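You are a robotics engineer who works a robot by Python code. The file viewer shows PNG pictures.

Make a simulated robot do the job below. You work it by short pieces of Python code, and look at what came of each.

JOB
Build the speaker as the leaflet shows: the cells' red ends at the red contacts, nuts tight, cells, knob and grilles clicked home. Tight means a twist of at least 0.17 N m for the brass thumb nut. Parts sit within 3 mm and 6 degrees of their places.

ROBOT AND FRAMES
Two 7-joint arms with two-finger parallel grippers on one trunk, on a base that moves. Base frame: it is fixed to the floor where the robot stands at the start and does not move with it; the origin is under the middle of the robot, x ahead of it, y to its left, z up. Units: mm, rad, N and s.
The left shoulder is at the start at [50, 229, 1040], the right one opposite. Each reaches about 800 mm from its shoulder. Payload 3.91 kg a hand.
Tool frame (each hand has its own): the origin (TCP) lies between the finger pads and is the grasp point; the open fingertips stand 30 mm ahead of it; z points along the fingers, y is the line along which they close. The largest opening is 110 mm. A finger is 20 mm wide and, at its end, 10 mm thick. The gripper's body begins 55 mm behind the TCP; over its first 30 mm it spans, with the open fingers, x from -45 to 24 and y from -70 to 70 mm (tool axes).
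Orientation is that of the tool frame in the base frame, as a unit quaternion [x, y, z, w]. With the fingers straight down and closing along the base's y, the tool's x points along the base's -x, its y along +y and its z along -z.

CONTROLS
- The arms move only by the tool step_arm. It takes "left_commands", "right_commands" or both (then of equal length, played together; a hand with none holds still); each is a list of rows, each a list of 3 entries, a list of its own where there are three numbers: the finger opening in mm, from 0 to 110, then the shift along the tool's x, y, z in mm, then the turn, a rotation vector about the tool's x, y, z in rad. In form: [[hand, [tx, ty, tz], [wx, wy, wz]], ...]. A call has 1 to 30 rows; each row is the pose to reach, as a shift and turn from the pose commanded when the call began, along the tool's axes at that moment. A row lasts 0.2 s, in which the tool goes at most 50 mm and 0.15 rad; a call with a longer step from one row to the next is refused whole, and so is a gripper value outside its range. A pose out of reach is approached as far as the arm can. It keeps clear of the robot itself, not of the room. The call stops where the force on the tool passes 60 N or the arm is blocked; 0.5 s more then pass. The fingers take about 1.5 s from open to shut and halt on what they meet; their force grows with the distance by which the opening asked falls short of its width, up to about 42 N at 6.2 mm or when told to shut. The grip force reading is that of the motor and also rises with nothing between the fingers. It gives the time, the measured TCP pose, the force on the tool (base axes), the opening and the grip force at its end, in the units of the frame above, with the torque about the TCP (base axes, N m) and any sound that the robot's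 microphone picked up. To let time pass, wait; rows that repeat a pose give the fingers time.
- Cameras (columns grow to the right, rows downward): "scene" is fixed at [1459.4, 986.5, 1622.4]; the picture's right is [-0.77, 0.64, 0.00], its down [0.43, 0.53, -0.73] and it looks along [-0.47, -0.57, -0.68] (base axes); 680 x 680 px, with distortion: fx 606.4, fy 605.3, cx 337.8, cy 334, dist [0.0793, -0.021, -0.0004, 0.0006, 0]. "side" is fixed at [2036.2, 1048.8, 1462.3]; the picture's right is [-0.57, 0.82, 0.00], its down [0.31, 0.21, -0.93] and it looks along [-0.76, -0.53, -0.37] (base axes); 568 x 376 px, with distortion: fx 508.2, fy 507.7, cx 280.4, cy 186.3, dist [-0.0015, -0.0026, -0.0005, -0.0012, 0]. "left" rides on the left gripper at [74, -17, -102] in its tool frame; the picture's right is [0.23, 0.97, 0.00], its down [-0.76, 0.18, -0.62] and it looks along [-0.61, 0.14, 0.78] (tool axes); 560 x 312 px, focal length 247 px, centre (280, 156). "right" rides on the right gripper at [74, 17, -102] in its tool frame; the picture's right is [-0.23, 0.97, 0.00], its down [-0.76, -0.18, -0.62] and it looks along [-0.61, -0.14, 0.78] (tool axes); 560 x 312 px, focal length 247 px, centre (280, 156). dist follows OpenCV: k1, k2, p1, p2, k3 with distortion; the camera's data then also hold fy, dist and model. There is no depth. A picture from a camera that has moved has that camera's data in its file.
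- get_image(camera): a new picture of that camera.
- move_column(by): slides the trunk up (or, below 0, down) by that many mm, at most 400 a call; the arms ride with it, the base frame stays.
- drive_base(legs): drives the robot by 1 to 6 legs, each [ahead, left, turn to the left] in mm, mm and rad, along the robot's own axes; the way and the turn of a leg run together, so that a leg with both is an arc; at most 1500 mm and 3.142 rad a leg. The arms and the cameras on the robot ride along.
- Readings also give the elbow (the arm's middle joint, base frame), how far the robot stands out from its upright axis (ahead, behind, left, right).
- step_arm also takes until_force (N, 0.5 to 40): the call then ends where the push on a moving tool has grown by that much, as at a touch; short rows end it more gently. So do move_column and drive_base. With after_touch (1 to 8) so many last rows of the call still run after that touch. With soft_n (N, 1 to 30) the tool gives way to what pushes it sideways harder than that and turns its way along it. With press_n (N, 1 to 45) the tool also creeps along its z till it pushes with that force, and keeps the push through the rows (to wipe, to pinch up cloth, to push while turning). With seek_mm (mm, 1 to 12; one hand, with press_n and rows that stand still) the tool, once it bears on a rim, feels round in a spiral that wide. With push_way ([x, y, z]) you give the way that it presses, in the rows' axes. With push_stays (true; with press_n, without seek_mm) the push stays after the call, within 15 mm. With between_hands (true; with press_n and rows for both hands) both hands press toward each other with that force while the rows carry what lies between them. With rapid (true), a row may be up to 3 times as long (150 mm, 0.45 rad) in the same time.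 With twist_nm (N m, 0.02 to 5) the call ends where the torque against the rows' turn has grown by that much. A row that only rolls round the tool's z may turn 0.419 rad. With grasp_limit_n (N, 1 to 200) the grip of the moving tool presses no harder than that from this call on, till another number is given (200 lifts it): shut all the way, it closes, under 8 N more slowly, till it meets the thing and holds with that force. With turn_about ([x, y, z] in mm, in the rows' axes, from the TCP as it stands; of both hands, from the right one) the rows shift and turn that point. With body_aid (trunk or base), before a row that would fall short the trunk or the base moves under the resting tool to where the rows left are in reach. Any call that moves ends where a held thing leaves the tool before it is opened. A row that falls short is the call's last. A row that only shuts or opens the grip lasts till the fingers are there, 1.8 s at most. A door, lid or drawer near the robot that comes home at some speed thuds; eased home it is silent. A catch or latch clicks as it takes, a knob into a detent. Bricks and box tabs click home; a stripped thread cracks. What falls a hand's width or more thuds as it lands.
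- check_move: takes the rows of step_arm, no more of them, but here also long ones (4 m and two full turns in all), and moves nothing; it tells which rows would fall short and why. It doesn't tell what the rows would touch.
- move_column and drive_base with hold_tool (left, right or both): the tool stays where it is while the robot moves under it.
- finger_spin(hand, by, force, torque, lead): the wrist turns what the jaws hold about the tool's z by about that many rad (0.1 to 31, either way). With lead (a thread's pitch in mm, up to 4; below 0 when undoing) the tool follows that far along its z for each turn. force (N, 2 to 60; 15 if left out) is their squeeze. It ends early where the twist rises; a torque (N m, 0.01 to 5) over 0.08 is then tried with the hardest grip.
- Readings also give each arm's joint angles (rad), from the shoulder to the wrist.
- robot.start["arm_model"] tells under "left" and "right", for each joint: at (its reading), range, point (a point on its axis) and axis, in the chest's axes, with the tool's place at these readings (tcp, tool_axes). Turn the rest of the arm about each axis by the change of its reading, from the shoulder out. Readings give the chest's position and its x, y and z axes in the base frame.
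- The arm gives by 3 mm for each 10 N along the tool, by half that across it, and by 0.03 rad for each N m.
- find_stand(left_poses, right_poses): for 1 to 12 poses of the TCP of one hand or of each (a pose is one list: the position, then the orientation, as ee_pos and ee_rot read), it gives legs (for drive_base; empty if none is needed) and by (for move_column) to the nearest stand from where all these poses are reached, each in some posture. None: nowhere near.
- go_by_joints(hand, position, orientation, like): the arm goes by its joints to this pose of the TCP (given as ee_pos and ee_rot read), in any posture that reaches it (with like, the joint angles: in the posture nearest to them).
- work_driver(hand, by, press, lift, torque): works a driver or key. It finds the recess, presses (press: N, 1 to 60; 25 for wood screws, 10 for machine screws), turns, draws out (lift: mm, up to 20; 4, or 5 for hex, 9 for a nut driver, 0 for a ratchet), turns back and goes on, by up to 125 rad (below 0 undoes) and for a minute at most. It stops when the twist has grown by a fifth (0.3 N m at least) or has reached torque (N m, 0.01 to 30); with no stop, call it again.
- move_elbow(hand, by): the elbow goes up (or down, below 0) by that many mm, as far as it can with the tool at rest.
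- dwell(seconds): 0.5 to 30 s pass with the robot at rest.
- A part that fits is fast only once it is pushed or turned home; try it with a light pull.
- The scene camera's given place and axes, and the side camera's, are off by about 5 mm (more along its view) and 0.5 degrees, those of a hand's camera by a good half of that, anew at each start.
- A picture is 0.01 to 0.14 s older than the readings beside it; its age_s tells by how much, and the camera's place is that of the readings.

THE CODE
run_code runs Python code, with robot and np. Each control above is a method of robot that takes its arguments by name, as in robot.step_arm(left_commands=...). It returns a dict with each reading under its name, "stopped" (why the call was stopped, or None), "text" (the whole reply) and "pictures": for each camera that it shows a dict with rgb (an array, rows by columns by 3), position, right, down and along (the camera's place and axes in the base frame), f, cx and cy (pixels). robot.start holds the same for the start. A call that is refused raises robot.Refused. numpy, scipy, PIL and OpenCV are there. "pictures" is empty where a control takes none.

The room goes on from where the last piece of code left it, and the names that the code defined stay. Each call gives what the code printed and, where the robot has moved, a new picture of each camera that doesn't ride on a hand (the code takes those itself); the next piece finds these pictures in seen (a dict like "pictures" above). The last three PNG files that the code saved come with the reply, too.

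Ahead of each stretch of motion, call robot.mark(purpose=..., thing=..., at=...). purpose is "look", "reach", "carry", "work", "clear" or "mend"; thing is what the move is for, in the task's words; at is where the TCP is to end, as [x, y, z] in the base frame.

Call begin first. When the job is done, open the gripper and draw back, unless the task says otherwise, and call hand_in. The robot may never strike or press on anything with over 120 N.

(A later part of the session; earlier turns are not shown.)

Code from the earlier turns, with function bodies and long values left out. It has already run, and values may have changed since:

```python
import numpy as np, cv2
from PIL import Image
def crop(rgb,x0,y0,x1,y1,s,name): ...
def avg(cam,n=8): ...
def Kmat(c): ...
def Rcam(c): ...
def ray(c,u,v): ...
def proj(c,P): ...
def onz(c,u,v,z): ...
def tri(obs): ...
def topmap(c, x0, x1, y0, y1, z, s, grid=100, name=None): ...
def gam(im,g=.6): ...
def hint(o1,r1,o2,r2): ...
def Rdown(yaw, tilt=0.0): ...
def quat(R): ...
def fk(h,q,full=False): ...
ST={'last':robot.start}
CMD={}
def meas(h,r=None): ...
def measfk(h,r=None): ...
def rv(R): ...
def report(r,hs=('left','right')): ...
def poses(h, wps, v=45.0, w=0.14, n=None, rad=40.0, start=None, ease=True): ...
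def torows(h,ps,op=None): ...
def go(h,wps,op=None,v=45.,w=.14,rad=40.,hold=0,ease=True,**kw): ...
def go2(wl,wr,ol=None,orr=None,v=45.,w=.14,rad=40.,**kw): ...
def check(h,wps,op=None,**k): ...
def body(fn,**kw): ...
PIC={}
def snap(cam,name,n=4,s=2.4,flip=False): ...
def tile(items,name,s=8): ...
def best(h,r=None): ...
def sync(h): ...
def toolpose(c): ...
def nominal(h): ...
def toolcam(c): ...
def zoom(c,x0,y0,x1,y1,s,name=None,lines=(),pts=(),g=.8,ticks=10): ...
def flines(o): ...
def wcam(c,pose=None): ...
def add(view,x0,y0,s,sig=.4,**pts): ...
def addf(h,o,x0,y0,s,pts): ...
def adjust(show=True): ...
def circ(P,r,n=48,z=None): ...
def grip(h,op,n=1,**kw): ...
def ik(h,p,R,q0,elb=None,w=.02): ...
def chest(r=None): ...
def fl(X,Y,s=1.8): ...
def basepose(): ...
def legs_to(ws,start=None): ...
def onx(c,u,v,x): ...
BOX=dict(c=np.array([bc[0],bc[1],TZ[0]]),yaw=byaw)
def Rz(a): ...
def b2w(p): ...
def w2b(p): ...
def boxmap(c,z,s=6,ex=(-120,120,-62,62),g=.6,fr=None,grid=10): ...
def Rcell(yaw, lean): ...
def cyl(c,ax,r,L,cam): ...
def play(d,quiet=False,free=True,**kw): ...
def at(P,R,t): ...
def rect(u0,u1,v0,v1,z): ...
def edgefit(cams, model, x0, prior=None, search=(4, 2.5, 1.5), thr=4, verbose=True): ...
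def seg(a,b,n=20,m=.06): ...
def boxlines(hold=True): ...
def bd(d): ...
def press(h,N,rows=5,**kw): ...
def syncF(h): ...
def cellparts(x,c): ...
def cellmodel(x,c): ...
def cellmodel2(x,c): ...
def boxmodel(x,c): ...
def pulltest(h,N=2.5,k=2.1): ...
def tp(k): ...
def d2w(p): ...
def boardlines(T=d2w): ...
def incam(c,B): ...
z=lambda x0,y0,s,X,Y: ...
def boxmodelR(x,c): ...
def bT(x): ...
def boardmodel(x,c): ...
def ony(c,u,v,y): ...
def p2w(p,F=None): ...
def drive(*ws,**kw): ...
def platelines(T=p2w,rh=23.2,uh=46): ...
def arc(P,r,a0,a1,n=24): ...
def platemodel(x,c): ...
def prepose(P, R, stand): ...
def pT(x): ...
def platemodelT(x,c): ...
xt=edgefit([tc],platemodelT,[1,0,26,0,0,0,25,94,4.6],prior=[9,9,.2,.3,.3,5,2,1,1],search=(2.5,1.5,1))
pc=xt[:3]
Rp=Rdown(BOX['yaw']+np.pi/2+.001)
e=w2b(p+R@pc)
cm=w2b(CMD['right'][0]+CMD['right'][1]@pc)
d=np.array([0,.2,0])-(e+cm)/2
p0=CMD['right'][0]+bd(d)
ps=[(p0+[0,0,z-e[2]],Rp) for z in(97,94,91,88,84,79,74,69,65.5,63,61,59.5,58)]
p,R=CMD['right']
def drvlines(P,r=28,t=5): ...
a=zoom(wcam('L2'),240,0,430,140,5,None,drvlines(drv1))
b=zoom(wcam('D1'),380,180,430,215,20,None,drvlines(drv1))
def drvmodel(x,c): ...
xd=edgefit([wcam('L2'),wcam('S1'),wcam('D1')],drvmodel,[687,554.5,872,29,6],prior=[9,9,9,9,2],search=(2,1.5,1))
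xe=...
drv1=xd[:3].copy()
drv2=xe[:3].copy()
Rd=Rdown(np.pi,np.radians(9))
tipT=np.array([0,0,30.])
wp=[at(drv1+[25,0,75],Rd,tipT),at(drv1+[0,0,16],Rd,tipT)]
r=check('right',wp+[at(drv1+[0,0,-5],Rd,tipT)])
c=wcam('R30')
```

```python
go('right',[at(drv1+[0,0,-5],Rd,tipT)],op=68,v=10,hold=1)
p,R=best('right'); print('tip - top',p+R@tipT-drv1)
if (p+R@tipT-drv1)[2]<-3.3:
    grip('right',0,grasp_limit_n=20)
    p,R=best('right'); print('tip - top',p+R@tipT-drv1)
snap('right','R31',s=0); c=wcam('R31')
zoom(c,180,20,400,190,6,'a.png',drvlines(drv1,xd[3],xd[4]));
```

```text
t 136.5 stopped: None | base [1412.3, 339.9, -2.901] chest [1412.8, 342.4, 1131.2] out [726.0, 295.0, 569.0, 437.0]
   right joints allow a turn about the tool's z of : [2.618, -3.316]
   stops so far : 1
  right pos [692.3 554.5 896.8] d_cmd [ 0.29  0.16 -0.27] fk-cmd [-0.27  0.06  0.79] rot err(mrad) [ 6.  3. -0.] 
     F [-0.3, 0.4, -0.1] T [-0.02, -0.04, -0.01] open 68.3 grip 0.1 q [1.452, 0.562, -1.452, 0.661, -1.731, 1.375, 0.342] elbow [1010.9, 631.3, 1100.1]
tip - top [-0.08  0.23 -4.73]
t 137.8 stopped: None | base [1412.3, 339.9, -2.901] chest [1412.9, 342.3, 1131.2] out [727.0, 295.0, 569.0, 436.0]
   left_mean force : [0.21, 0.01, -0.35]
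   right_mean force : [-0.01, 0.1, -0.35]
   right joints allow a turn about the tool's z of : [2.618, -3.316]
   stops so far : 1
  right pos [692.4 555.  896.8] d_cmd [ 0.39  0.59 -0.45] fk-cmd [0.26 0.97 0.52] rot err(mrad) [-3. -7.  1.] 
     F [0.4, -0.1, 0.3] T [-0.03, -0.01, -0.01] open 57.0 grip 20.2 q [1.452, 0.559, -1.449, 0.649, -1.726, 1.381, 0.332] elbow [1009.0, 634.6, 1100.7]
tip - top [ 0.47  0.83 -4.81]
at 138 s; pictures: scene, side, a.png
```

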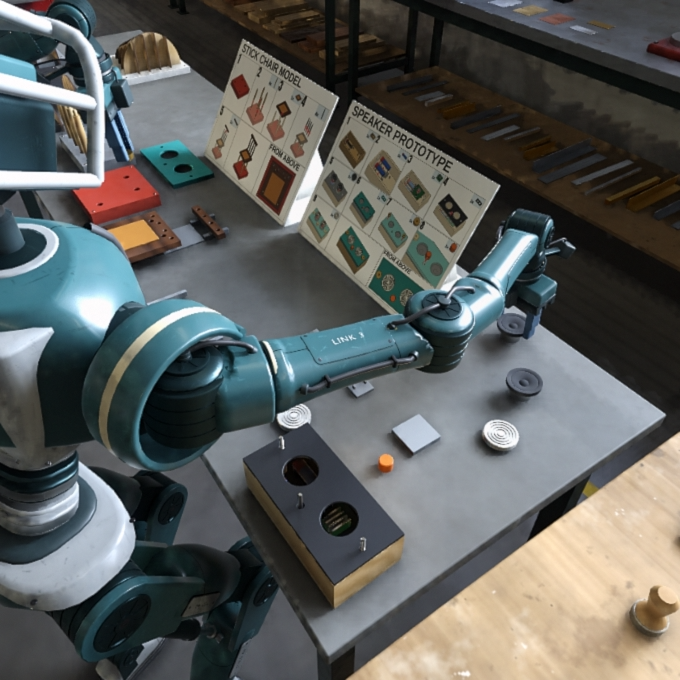

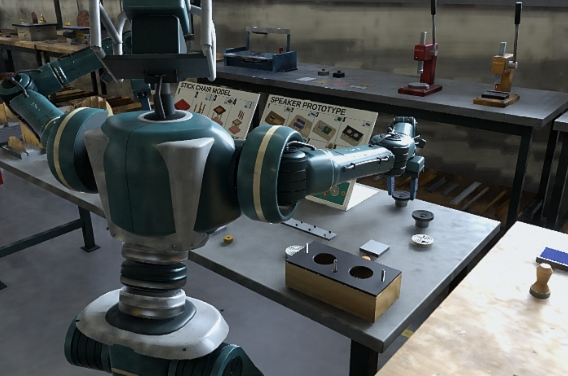

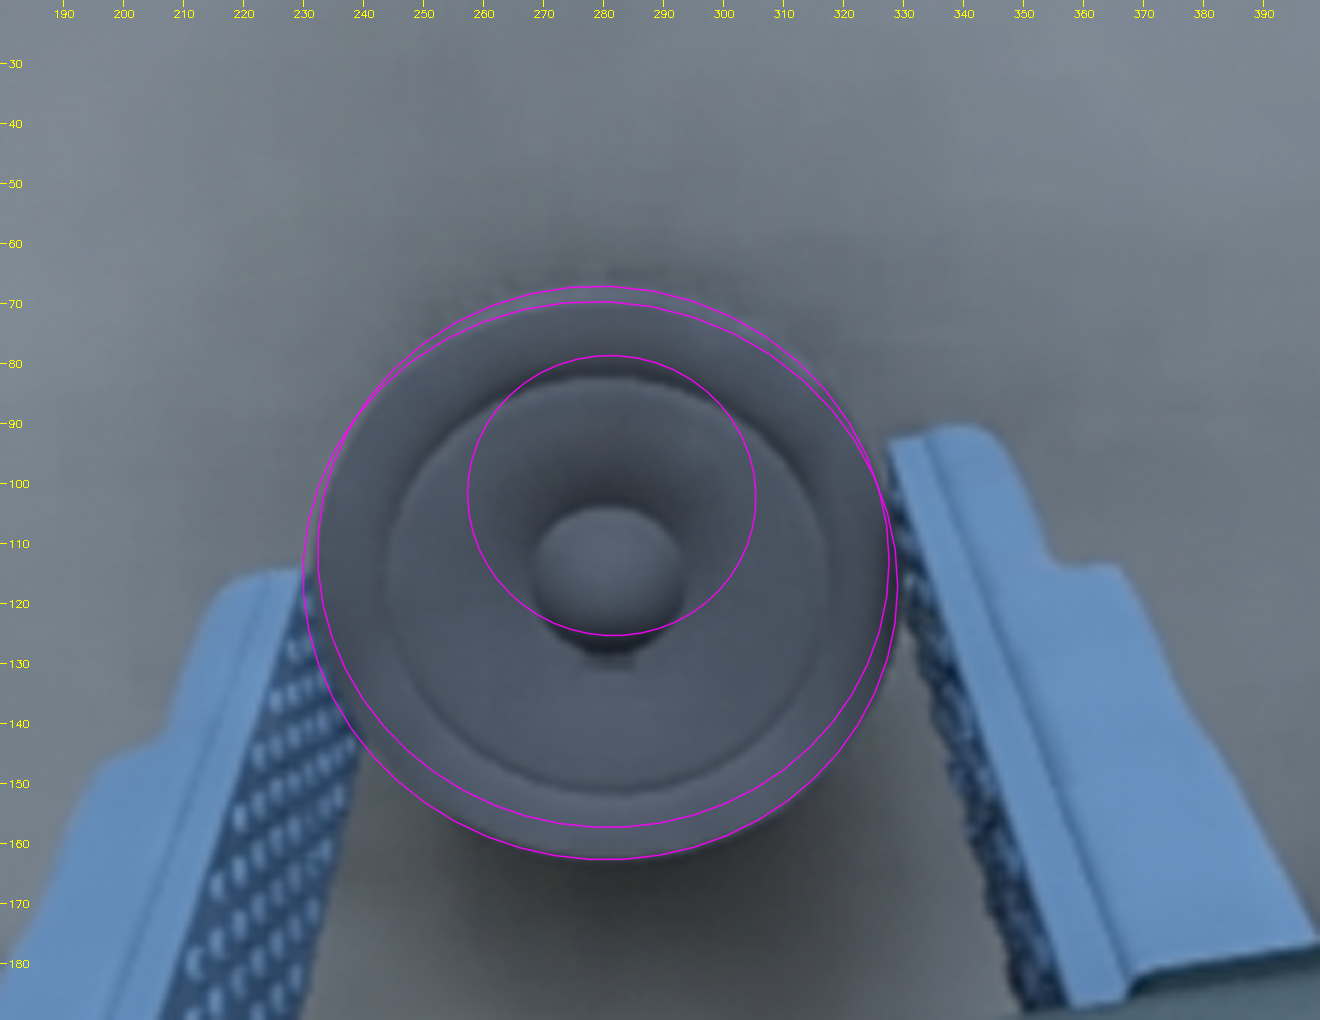

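```python
def topmodel(x,c,z=62.5):
    T=lambda P:np.array(P,float)@Rz(x[2]/100).T+[x[0],x[1],840.3]
    return [T(seg([-100,-55,z],[110,-55,z],30)),T(seg([110,55,z],[-100,55,z],30))]
def basemodel(x,c):
    T=lambda P:np.array(P,float)@Rz(x[2]/100).T+[x[0],x[1],839.9]
    return [T(seg([-100,-55.3,0],[110.3,-55.3,0],30)),T(seg([110.3,-55.3,0],[110.3,55.3,0],30)),T(seg([110.3,55.3,0],[110.3,55.3,50],10))]
x0=np.array([*BOX['c'][:2],BOX['yaw']*100])
BB=x0-edgefit([wcam('S4')],basemodel,x0,search=(2,1.2)); print(BB, edgefit([wcam('S5')],basemodel,x0,search=(2,1.2))+BB-x0)
p,R=best('right'); dt=R.T@(drv1-p); dt[1]=0.2; print(dt)
Rp=Rdown(BOX['yaw']+np.radians(130),np.radians(9)); W=(1530,340,3.0)
robot.mark(purpose='carry',thing='first driver into the left hole',at=list(at(b2w([-45,0,69]),Rp,dt)[0]))
P1,R1=prepose(*at(b2w([-45,0,143]),Rp,dt),W)
wp=[(CMD['right'][0]+[10,0,70],None),(P1,R1)]
r=check('right',wp); assert 'every row' in r['text']
go('right',wp)
drive(W)
snap('right','R32',s=0); c=wcam('R32'); p,R=best('right')
def toplines(z=62.5,rh=25): return [b2w(l) for l in [rect(-110,110,-55,55,z),circ([45,0,z],rh),circ([-45,0,z],rh),circ([94,0,88],2),circ([-94,0,88],2),circ([0,-30,91],1.5)]]
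zoom(c,60,0,560,230,3,'a.png',toplines()+drvlines(p+R@dt,29.3,6.8)[:1],g=.6);
```

```text
edgefit [1194.12  625.39  150.99] n [65] med 0.06
edgefit [1194.04  625.38  150.91] n [64] med 0.07
[-0.53 -0.79 -0.17] [-0.08 -0.01 -0.08]
[ 1.19  0.2  25.32]
check 11 rows: every row is in reach
t 140.5 stopped: None | base [1412.3, 339.9, -2.901] chest [1413.5, 343.1, 1128.9] out [445.0, 295.0, 569.0, 545.0]
   right joints allow a turn about the tool's z of : [2.443, -3.316]
   stops so far : 1
  right pos [1011.3  442.2 1007.9] d_cmd [-0.58 -1.23 -0.22] fk-cmd [-0.03 -0.41  0.17] rot err(mrad) [ 3. -5. -3.] 
     F [0.0, -0.8, -1.4] T [0.03, 0.0, 0.0] open 57.0 grip 19.8 q [1.604, 1.023, -1.356, 2.232, -1.471, 1.609, 0.443] elbow [1080.4, 760.3, 1139.1]
t 142.3 stopped: None | base [1531.0, 338.9, 2.991] chest [1531.3, 338.5, 1129.5] out [445.0, 295.0, 569.0, 546.0]
   stops so far : 1
  left pos [1102.6   97.4 1128.6] d_cmd [ 0.31 -0.42 -0.31] fk-cmd [-0.31  0.42  0.31] rot err(mrad) [ 1. -0. -1.] 
     F [0.6, -0.3, 0.5] T [0.0, 0.01, -0.03] open 23.7 grip 20.3 q [2.143, 1.162, -1.63, 1.902, 1.967, -1.812, -0.131] elbow [1291.3, -136.9, 1204.4]
  right pos [1196.9  582.8 1008.6] d_cmd [-0.02  0.43  0.16] fk-cmd [ 0.02 -0.43 -0.16] rot err(mrad) [ 0. -0.  0.] 
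     F [-0.8, -0.4, -0.6] T [0.01, -0.01, 0.02] open 57.0 grip 20.3 q [1.6, 1.028, -1.354, 2.236, -1.473, 1.604, 0.443] elbow [1377.7, 852.8, 1139.4]
at 142 s; pictures: scene, side, a.png
```

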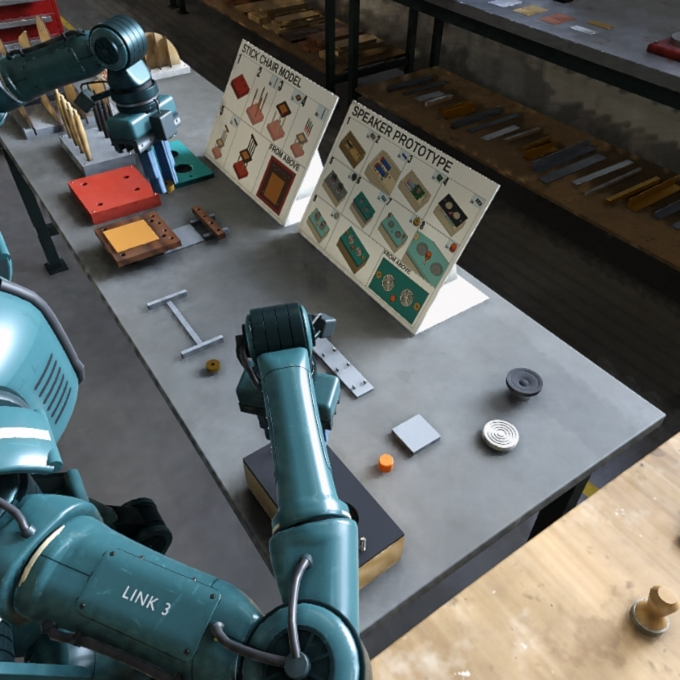

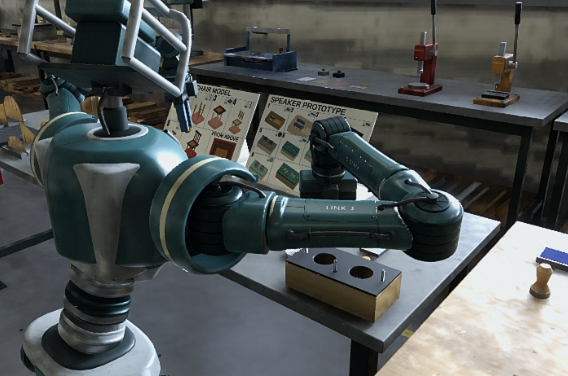

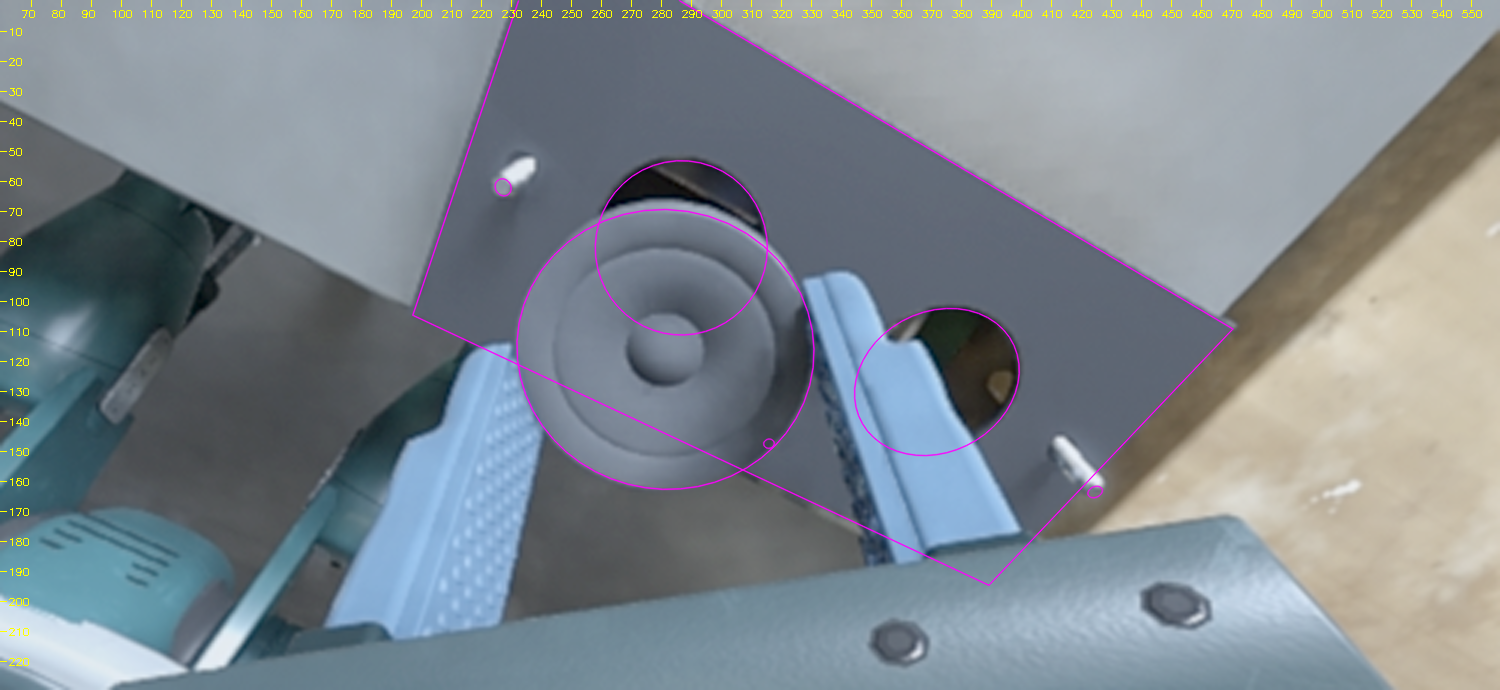

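```python
def lower(h,uv,Rp,t,zfast,zs,force=3,v=25):
    go(h,[at(b2w([*uv,zfast]),Rp,t)],v=v,quiet=True)
    p,R=best(h); e=w2b(p+R@t); cm=w2b(CMD[h][0]+CMD[h][1]@t); print('above',e)
    d=np.array([*uv,0])-(e+cm)/2; d[2]=0; p0=CMD[h][0]+bd(d)
    r=play({h:([(p0+[0,0,z-cm[2]],Rp) for z in zs],None)},until_force=force)
    p,R=best(h); print('at',w2b(p+R@t)); return w2b(p+R@t)
lower('right',[-44.9,.6],Rp,dt,84,[80,76,73,70.5,68.5,66.5,64.5,63])
snap('right','R33',s=0); c=wcam('R33'); p,R=best('right')
zoom(c,60,0,560,230,3,'a.png',toplines()+drvlines(p+R@dt,29.3,6.8)[:1],g=.6);
snap('side','D6',s=0); zoom(PIC['D6'],275,235,410,325,10,'b.png');
```

```text
above [-45.35   0.88  84.57]
t 145.2 stopped: stopped in row 6 (right hand): the force on the tool changed by as much as was asked; the commanded pose now lies on the row's line, as far along as the tool got | base [1531.4, 338.9, 2.991] chest [1531.6, 338.4, 1129.4] out [445.0, 295.0, 569.0, 546.0]
   right joints allow a turn about the tool's z of : [2.443, -3.316]
   stops so far : 1
   stopped in row 6 (right hand) : the force on the tool changed by as much as was asked; the commanded pose now lies on the row's line, as far along as the tool got
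  right pos [1195.7  583.3  935.4] d_cmd [1.22 0.45 7.28] fk-cmd [ 0.65 -0.49  7.92] rot err(mrad) [-1. -1.  1.] 
     F [0.8, -0.2, -0.4] T [0.02, 0.01, 0.0] open 57.0 grip 20.7 q [1.442, 1.038, -1.447, 2.253, -1.677, 1.482, 0.426] elbow [1384.0, 854.2, 1108.7]
at [-44.71  -0.42  70.58]
at 145 s; pictures: scene, side, a.png, b.png
```

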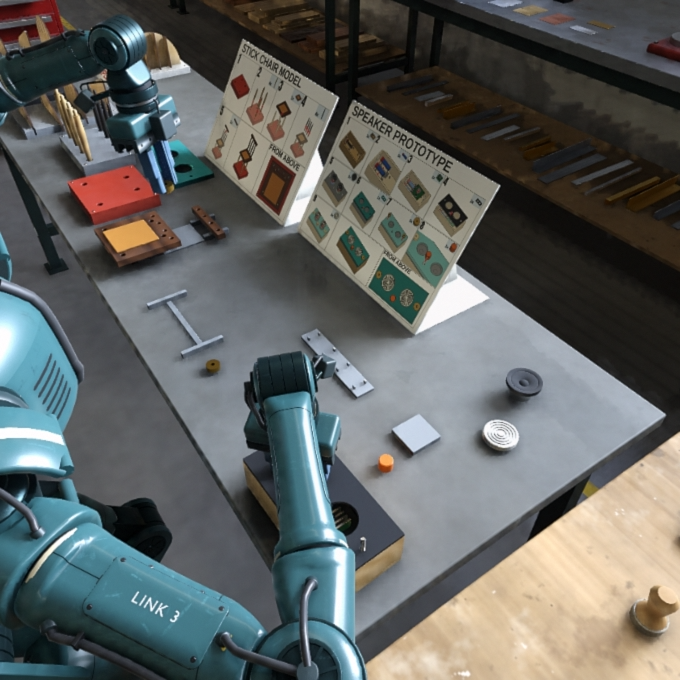

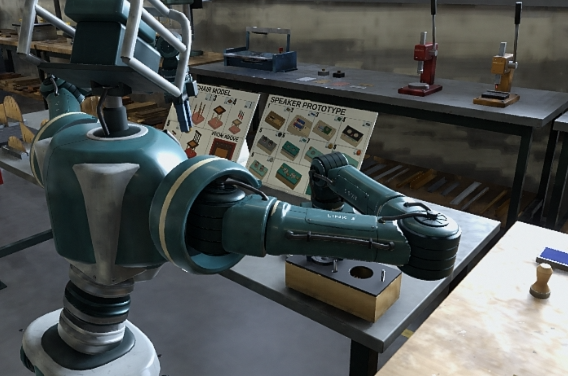

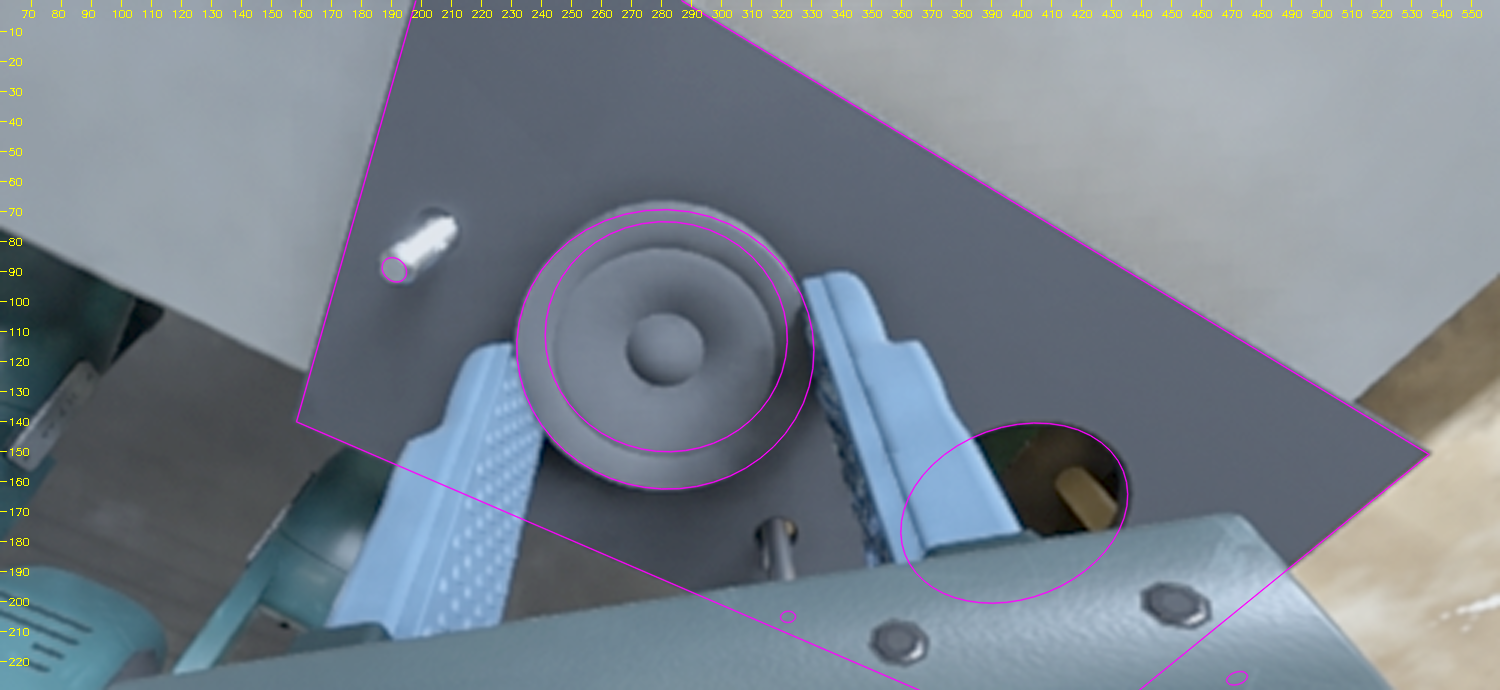

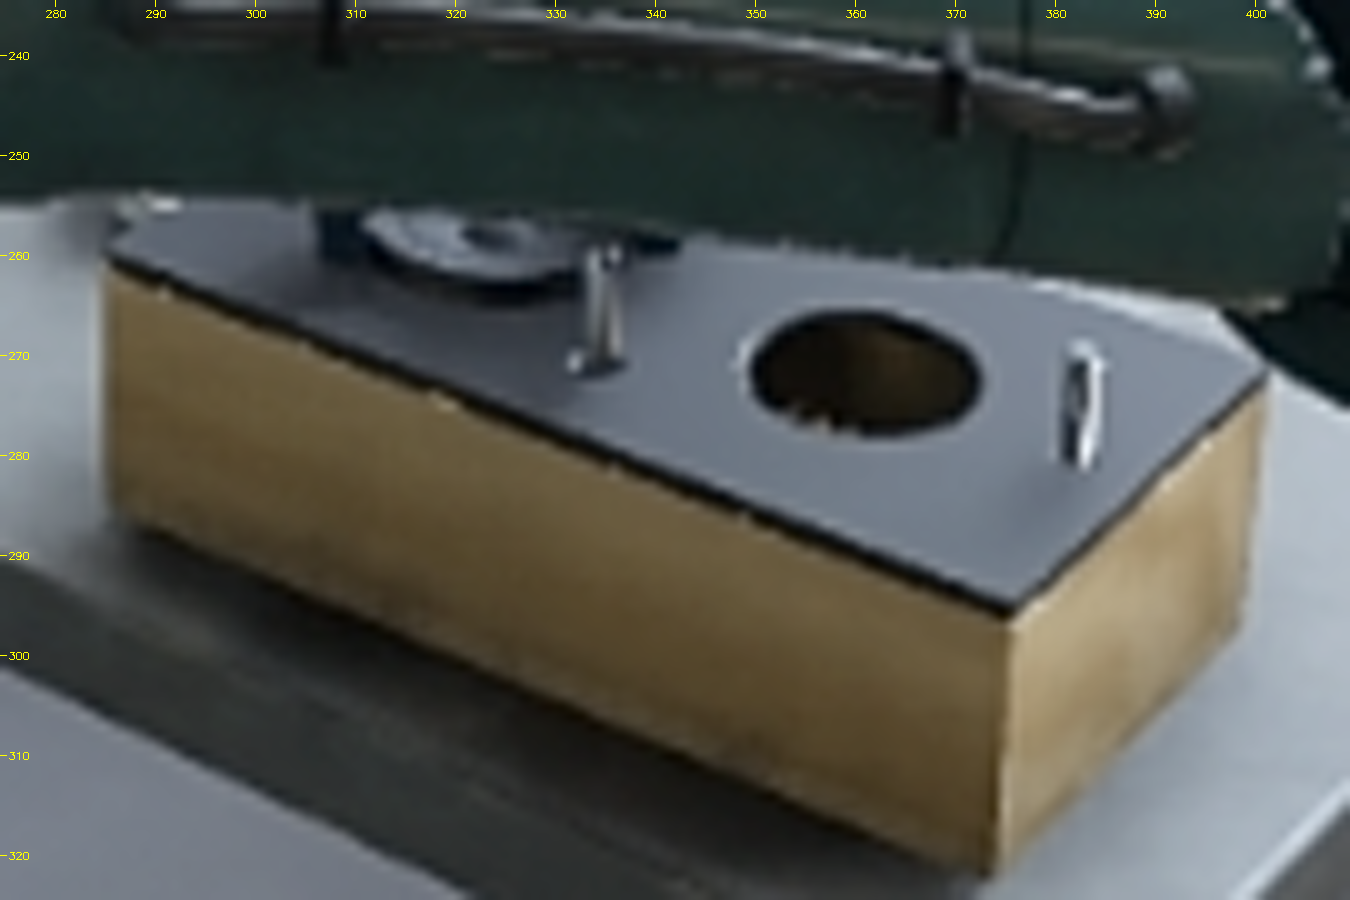

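```python
p,R=CMD['right']
robot.mark(purpose='clear',thing='first driver',at=list(p+[-90,50,60]))
grip('right',66)
Rd=Rdown(np.radians(190),np.radians(2))
go('right',[(p+[0,0,45],None),(p+[-90,50,60],Rdown(np.radians(190),np.radians(4)))],op=[66,66]+[74]*30,rad=22)
snap('right','R34',s=0)
robot.mark(purpose='reach',thing='second driver',at=list(at(drv2+[0,0,-5],Rd,tipT)[0]))
drive((1445,335,3.3))
snap('scene','S6',s=0)
wp=[at(drv2+[10,0,75],Rd,tipT),at(drv2+[0,0,16],Rd,tipT)]
r=check('right',wp+[at(drv2+[0,0,-5],Rd,tipT)]); assert 'every row' in r['text']
go('right',wp,op=74,hold=1)
snap('right','R35',s=0); c=wcam('R35')
zoom(c,180,20,400,190,6,'a.png',drvlines(drv2,29.3,6.8));
zoom(wcam('R34'),60,0,560,230,3,'b.png',toplines()+[b2w(circ([-45,0,69],29.3))],g=.6);
zoom(wcam('S6'),235,415,410,610,6,'c.png',[b2w(circ([-45,0,69],29.3))]);
```

```text
t 145.8 stopped: None | base [1531.4, 338.9, 2.991] chest [1531.6, 338.3, 1129.5] out [446.0, 295.0, 569.0, 546.0]
   left_mean force : [0.11, -0.01, -0.37]
   right_mean force : [0.09, 0.12, 0.08]
   right joints allow a turn about the tool's z of : [2.443, -3.316]
   stops so far : 1
  right pos [1193.7  582.2  935.7] d_cmd [-1.72 -0.63 -0.02] fk-cmd [-0.84 -1.22  0.4 ] rot err(mrad) [-1.  1. -1.] 
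     F [1.1, 0.2, 0.2] T [0.02, -0.03, -0.01] open 66.1 grip 0.1 q [1.442, 1.035, -1.447, 2.251, -1.677, 1.482, 0.428] elbow [1380.4, 850.9, 1107.6]
t 147.5 stopped: None | base [1531.4, 338.9, 2.991] chest [1531.6, 338.4, 1129.5] out [557.0, 295.0, 569.0, 524.0]
   right joints allow a turn about the tool's z of : [2.269, -3.491]
   stops so far : 1
  right pos [1104.6  631.1  998. ] d_cmd [-0.82 -1.73  2.28] fk-cmd [-0.53 -2.09  1.91] rot err(mrad) [-4.  0. -0.] 
     F [0.3, -0.6, -0.6] T [0.01, 0.01, -0.05] open 73.8 grip 0.0 q [1.567, 0.888, -1.382, 1.819, -1.566, 1.691, 0.609] elbow [1338.4, 828.5, 1131.3]
t 149.1 stopped: None | base [1448.5, 337.4, -2.987] chest [1446.8, 335.3, 1129.0] out [558.0, 295.0, 569.0, 522.0]
   stops so far : 1
  left pos [1109.   -20.8 1127.3] d_cmd [ 0.07  0.72 -0.58] fk-cmd [-0.07 -0.72  0.58] rot err(mrad) [-0. -0. -1.] 
     F [0.2, -0.1, -1.0] T [0.02, -0.03, 0.0] open 23.7 grip 20.3 q [2.143, 1.162, -1.63, 1.902, 1.967, -1.812, -0.131] elbow [1360.1, -192.4, 1203.6]
  right pos [951.4 486.2 996.8] d_cmd [-0.08 -0.15  0.1 ] fk-cmd [ 0.08  0.15 -0.1 ] rot err(mrad) [ 0.  2. -0.] 
     F [-0.1, -0.4, -0.2] T [0.03, -0.02, -0.01] open 73.8 grip 0.0 q [1.569, 0.883, -1.386, 1.815, -1.569, 1.695, 0.609] elbow [1118.2, 742.1, 1130.7]
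check 9 rows: every row is in reach
t 151.0 stopped: None | base [1448.1, 337.3, -2.987] chest [1446.6, 335.4, 1129.0] out [698.0, 295.0, 569.0, 483.0]
   right joints allow a turn about the tool's z of : [2.967, -2.967]
   stops so far : 1
  right pos [786.  654.6 919.1] d_cmd [-1.04 -1.45  0.32] fk-cmd [-0.14 -0.05 -0.04] rot err(mrad) [-1.  3.  2.] 
     F [0.4, -0.3, 0.5] T [0.01, -0.03, 0.01] open 73.8 grip 0.1 q [1.47, 0.728, -1.414, 0.801, -1.688, 1.546, 0.047] elbow [1090.7, 704.7, 1108.4]
at 151 s; pictures: scene, side, a.png, b.png, c.png
```

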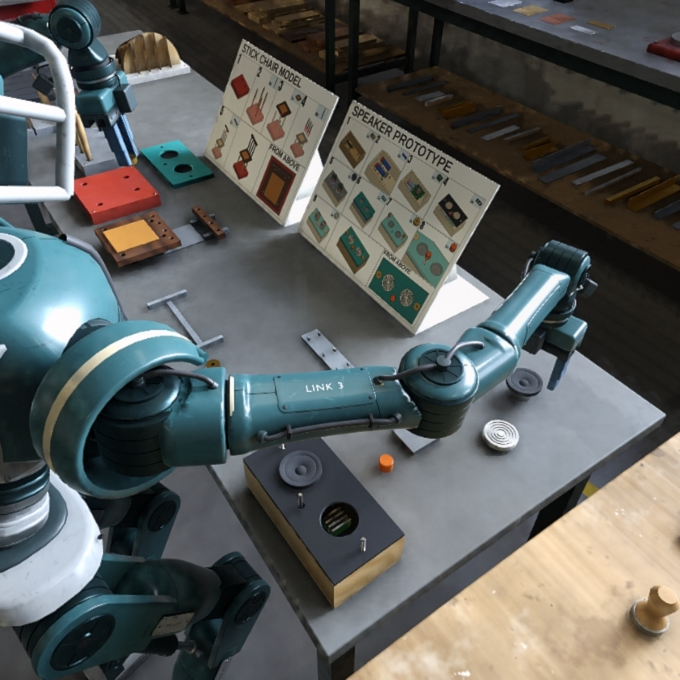

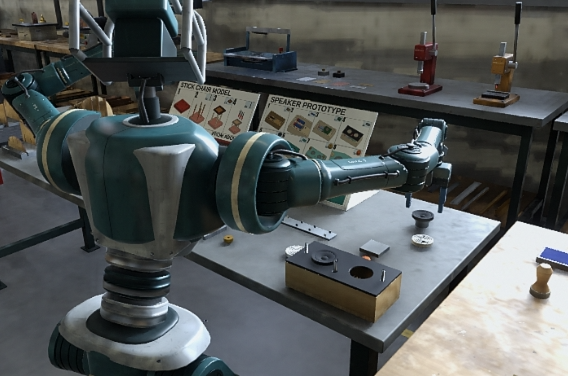

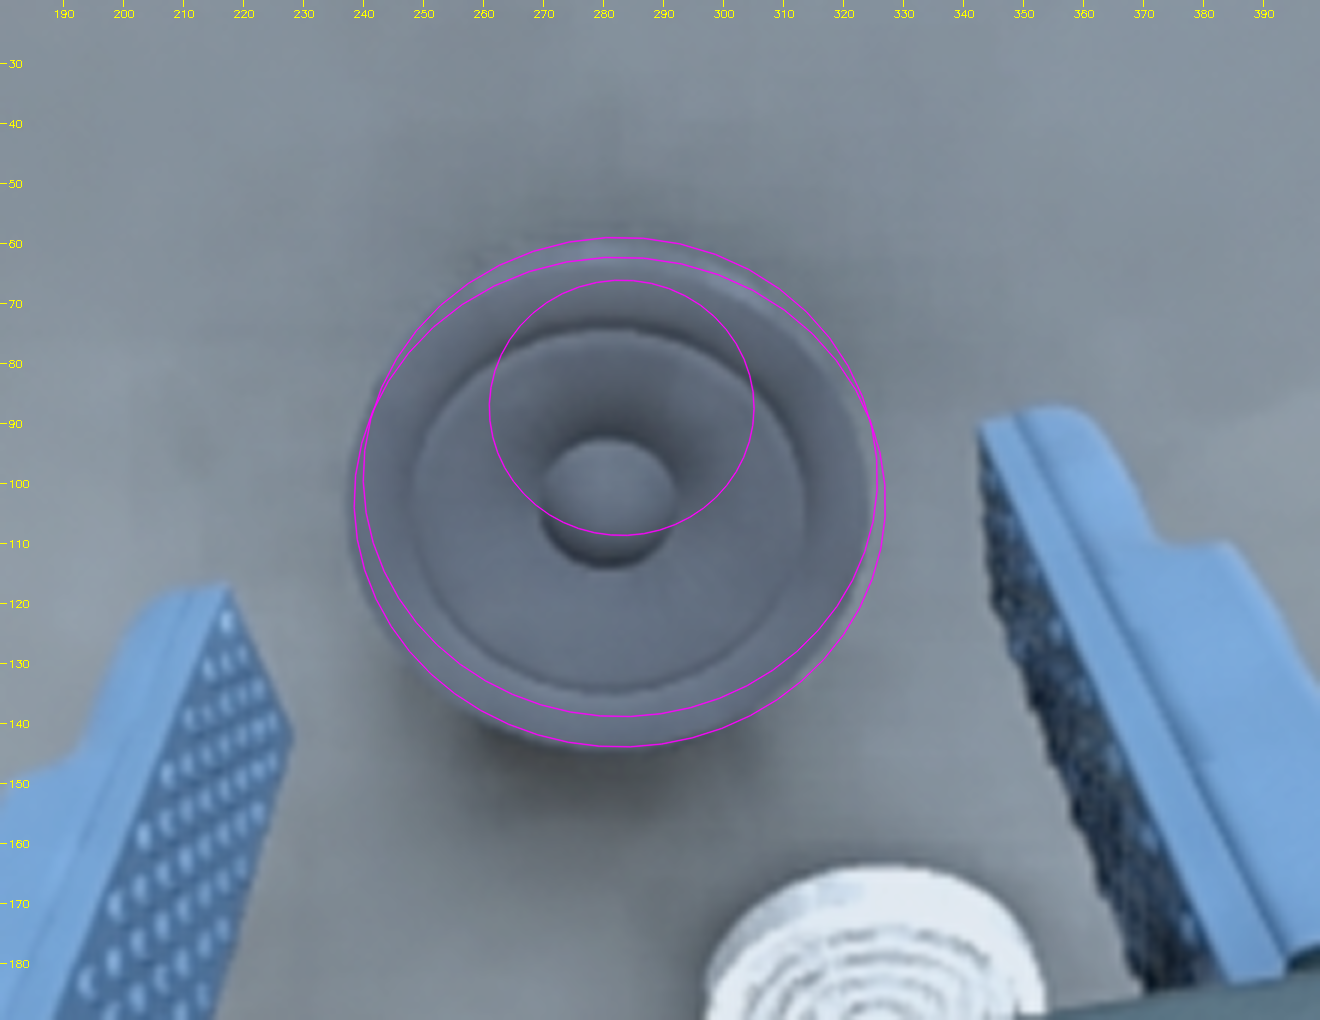

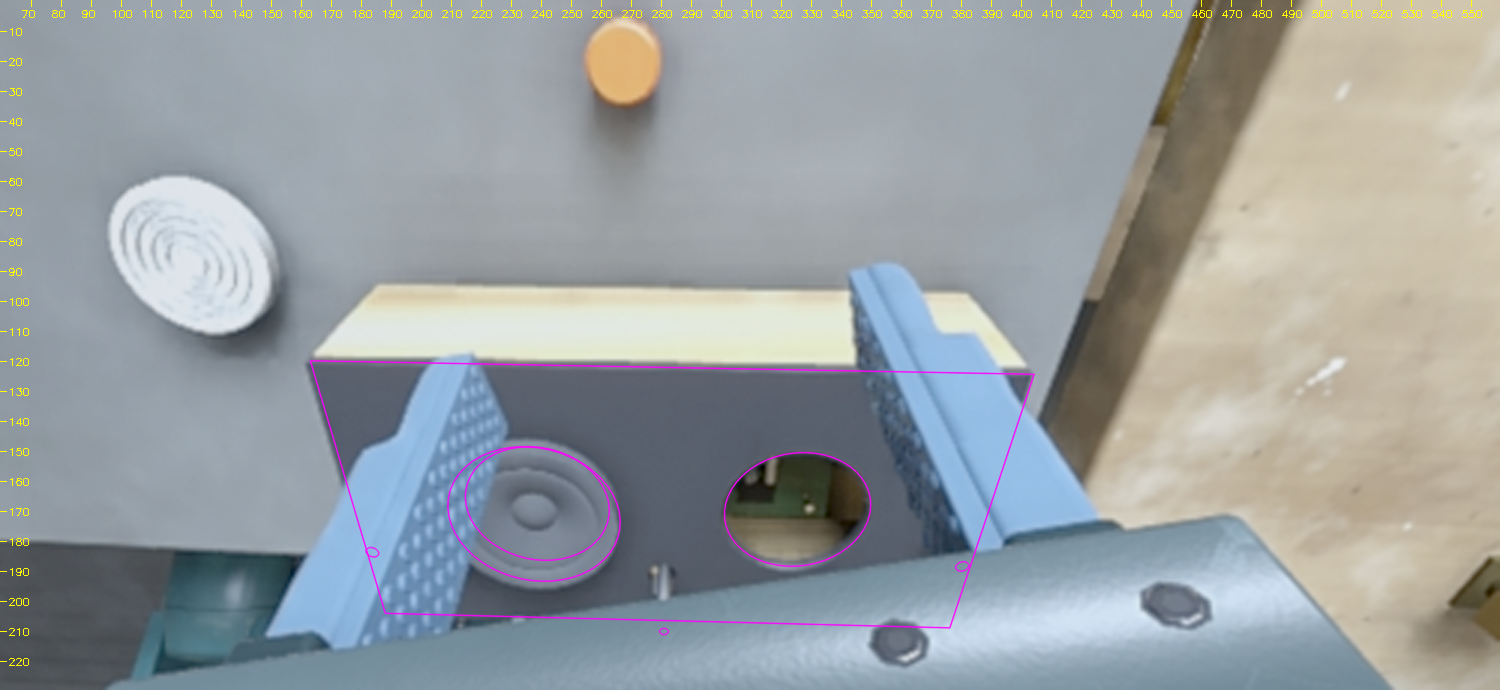

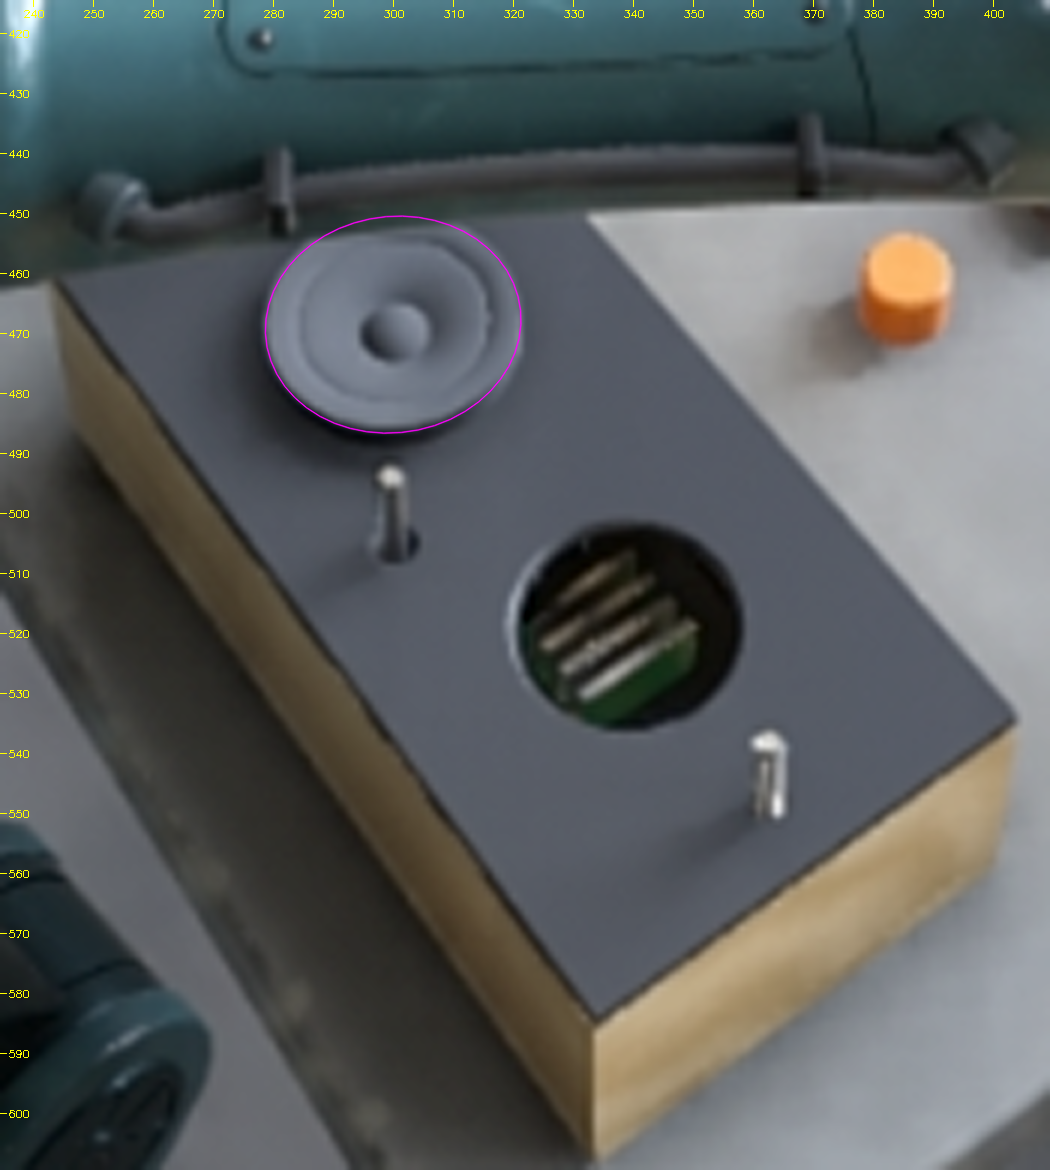

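```python
xe=edgefit([wcam('R35')],drvmodel,[*drv2[:2]+[0,-1],872.5,29.3,6.8],prior=[9,9,.05,.2,.2],search=(2,1.5,1)); drv2=xe[:3].copy()
go('right',[at(drv2+[0,0,-5.2],Rd,tipT)],op=68,v=10,hold=1)
p,R=best('right'); print('tip - top',p+R@tipT-drv2)
assert (p+R@tipT-drv2)[2]<-3.3
grip('right',0,grasp_limit_n=20); assert 55<ST['last']['right_opening']<59
p,R=best('right'); dt=R.T@(drv2-p); dt[1]=0.2; print(dt)
Rp=Rdown(BOX['yaw']+np.radians(65),np.radians(2)); W=(1500,335,3.02)
robot.mark(purpose='carry',thing='second driver into the right hole',at=list(at(b2w([45,0,69]),Rp,dt)[0]))
P1,R1=prepose(*at(b2w([45,0,143]),Rp,dt),W)
wp=[(CMD['right'][0]+[10,0,70],None),(P1,R1)]
r=check('right',wp); assert 'every row' in r['text']
go('right',wp)
drive(W)
snap('right','R36',s=0); c=wcam('R36'); p,R=best('right')
zoom(c,20,0,520,230,3,'a.png',toplines()+drvlines(p+R@dt,29.3,6.8)[:1],g=.6);
```

```text
edgefit [786.47 654.51 872.5   29.18   6.81] n [41] med 0.14
t 152.4 stopped: None | base [1448.1, 337.3, -2.987] chest [1446.7, 335.4, 1129.0] out [697.0, 295.0, 569.0, 483.0]
   right joints allow a turn about the tool's z of : [2.967, -2.967]
   stops so far : 1
  right pos [786.9 653.8 899.2] d_cmd [-0.6  -0.89  1.92] fk-cmd [ 0.48 -0.07  2.  ] rot err(mrad) [1. 3. 2.] 
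     F [-0.4, 0.6, -0.3] T [0.02, 0.03, -0.04] open 66.8 grip 0.2 q [1.435, 0.728, -1.417, 0.806, -1.689, 1.508, 0.052] elbow [1088.9, 702.8, 1100.0]
tip - top [-0.16 -0.49 -3.24]
Traceback (most recent call last):
  File "code65", line 5, in <module>
    assert (p+R@tipT-drv2)[2]<-3.3
           ^^^^^^^^^^^^^^^^^^^^^^^
AssertionError
at 152 s; pictures: scene, side
```

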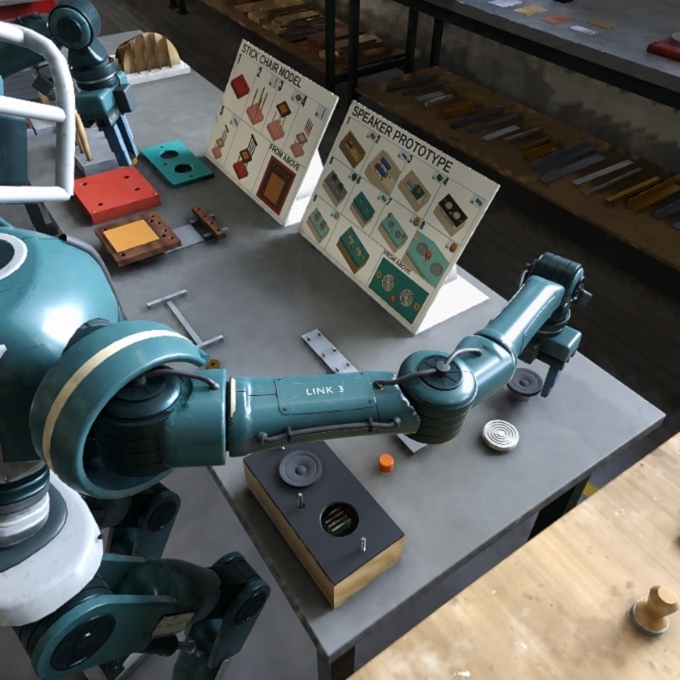

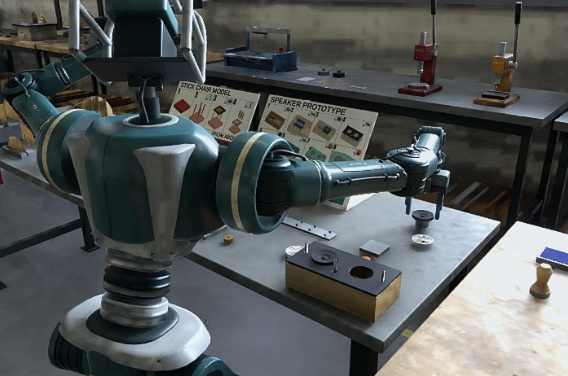

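```python
q=(CMD['right'][0]+[0,0,-1.8],Rd)
play({'right':([q,q],[66,0])},grasp_limit_n=20); assert 55<ST['last']['right_opening']<59
p,R=best('right'); dt=R.T@(drv2-p); dt[1]=0.2; print(dt); assert dt[2]<26.9
Rp=Rdown(BOX['yaw']+np.radians(65),np.radians(2)); W=(1500,335,3.02)
robot.mark(purpose='carry',thing='second driver into the right hole',at=list(at(b2w([45,0,69]),Rp,dt)[0]))
P1,R1=prepose(*at(b2w([45,0,143]),Rp,dt),W)
wp=[(CMD['right'][0]+[10,0,70],None),(P1,R1)]
r=check('right',wp); assert 'every row' in r['text']
go('right',wp)
drive(W)
snap('right','R36',s=0); c=wcam('R36'); p,R=best('right')
zoom(c,20,0,520,230,3,'a.png',toplines()+drvlines(p+R@dt,29.3,6.8)[:1],g=.6);
```

```text
t 153.6 stopped: None | base [1448.1, 337.3, -2.987] chest [1446.7, 335.4, 1129.0] out [697.0, 295.0, 569.0, 482.0]
   right joints allow a turn about the tool's z of : [2.967, -2.967]
   stops so far : 1
  right pos [788.5 653.7 897.2] d_cmd [ 1.04 -0.67  0.41] fk-cmd [ 0.42 -0.04  0.16] rot err(mrad) [1. 3. 2.] 
     F [1.1, -0.1, 0.7] T [0.01, -0.01, 0.01] open 56.4 grip 20.3 q [1.431, 0.726, -1.417, 0.803, -1.689, 1.504, 0.052] elbow [1089.4, 704.4, 1098.5]
[ 0.67  0.2  24.62]
check 10 rows: every row is in reach
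t 156.0 stopped: None | base [1448.1, 337.3, -2.987] chest [1446.7, 335.4, 1129.0] out [445.0, 295.0, 569.0, 587.0]
   right joints allow a turn about the tool's z of : [1.571, -4.189]
   stops so far : 1
  right pos [1061.8  572.8 1009.1] d_cmd [-2.35  0.02  1.22] fk-cmd [-1.59  0.81  0.41] rot err(mrad) [-2. -0.  1.] 
     F [-0.7, 0.2, -1.4] T [-0.02, 0.02, 0.01] open 56.1 grip 20.3 q [1.56, 1.297, -1.297, 2.241, -1.438, 1.77, 1.328] elbow [1213.4, 829.4, 1133.3]
t 157.4 stopped: None | base [1500.1, 334.5, 3.021] chest [1499.3, 335.3, 1129.2] out [446.0, 295.0, 569.0, 586.0]
   stops so far : 1
  left pos [1077.2   83.2 1128. ] d_cmd [ 0.11  0.14 -0.29] fk-cmd [-0.11 -0.14  0.29] rot err(mrad) [ 1.  1. -0.] 
     F [0.2, -0.3, -0.4] T [-0.01, -0.05, 0.01] open 23.7 grip 19.9 q [2.143, 1.162, -1.63, 1.902, 1.967, -1.812, -0.131] elbow [1269.2, -145.5, 1200.5]
  right pos [1194.4  669.4 1008.2] d_cmd [ 0.53  0.38 -0.04] fk-cmd [-0.53 -0.38  0.04] rot err(mrad) [-0. -1. -2.] 
     F [-1.0, 0.2, -0.9] T [0.02, 0.0, 0.0] open 56.1 grip 19.6 q [1.559, 1.293, -1.297, 2.238, -1.44, 1.77, 1.335] elbow [1408.1, 871.1, 1132.0]
at 157 s; pictures: scene, side, a.png
```

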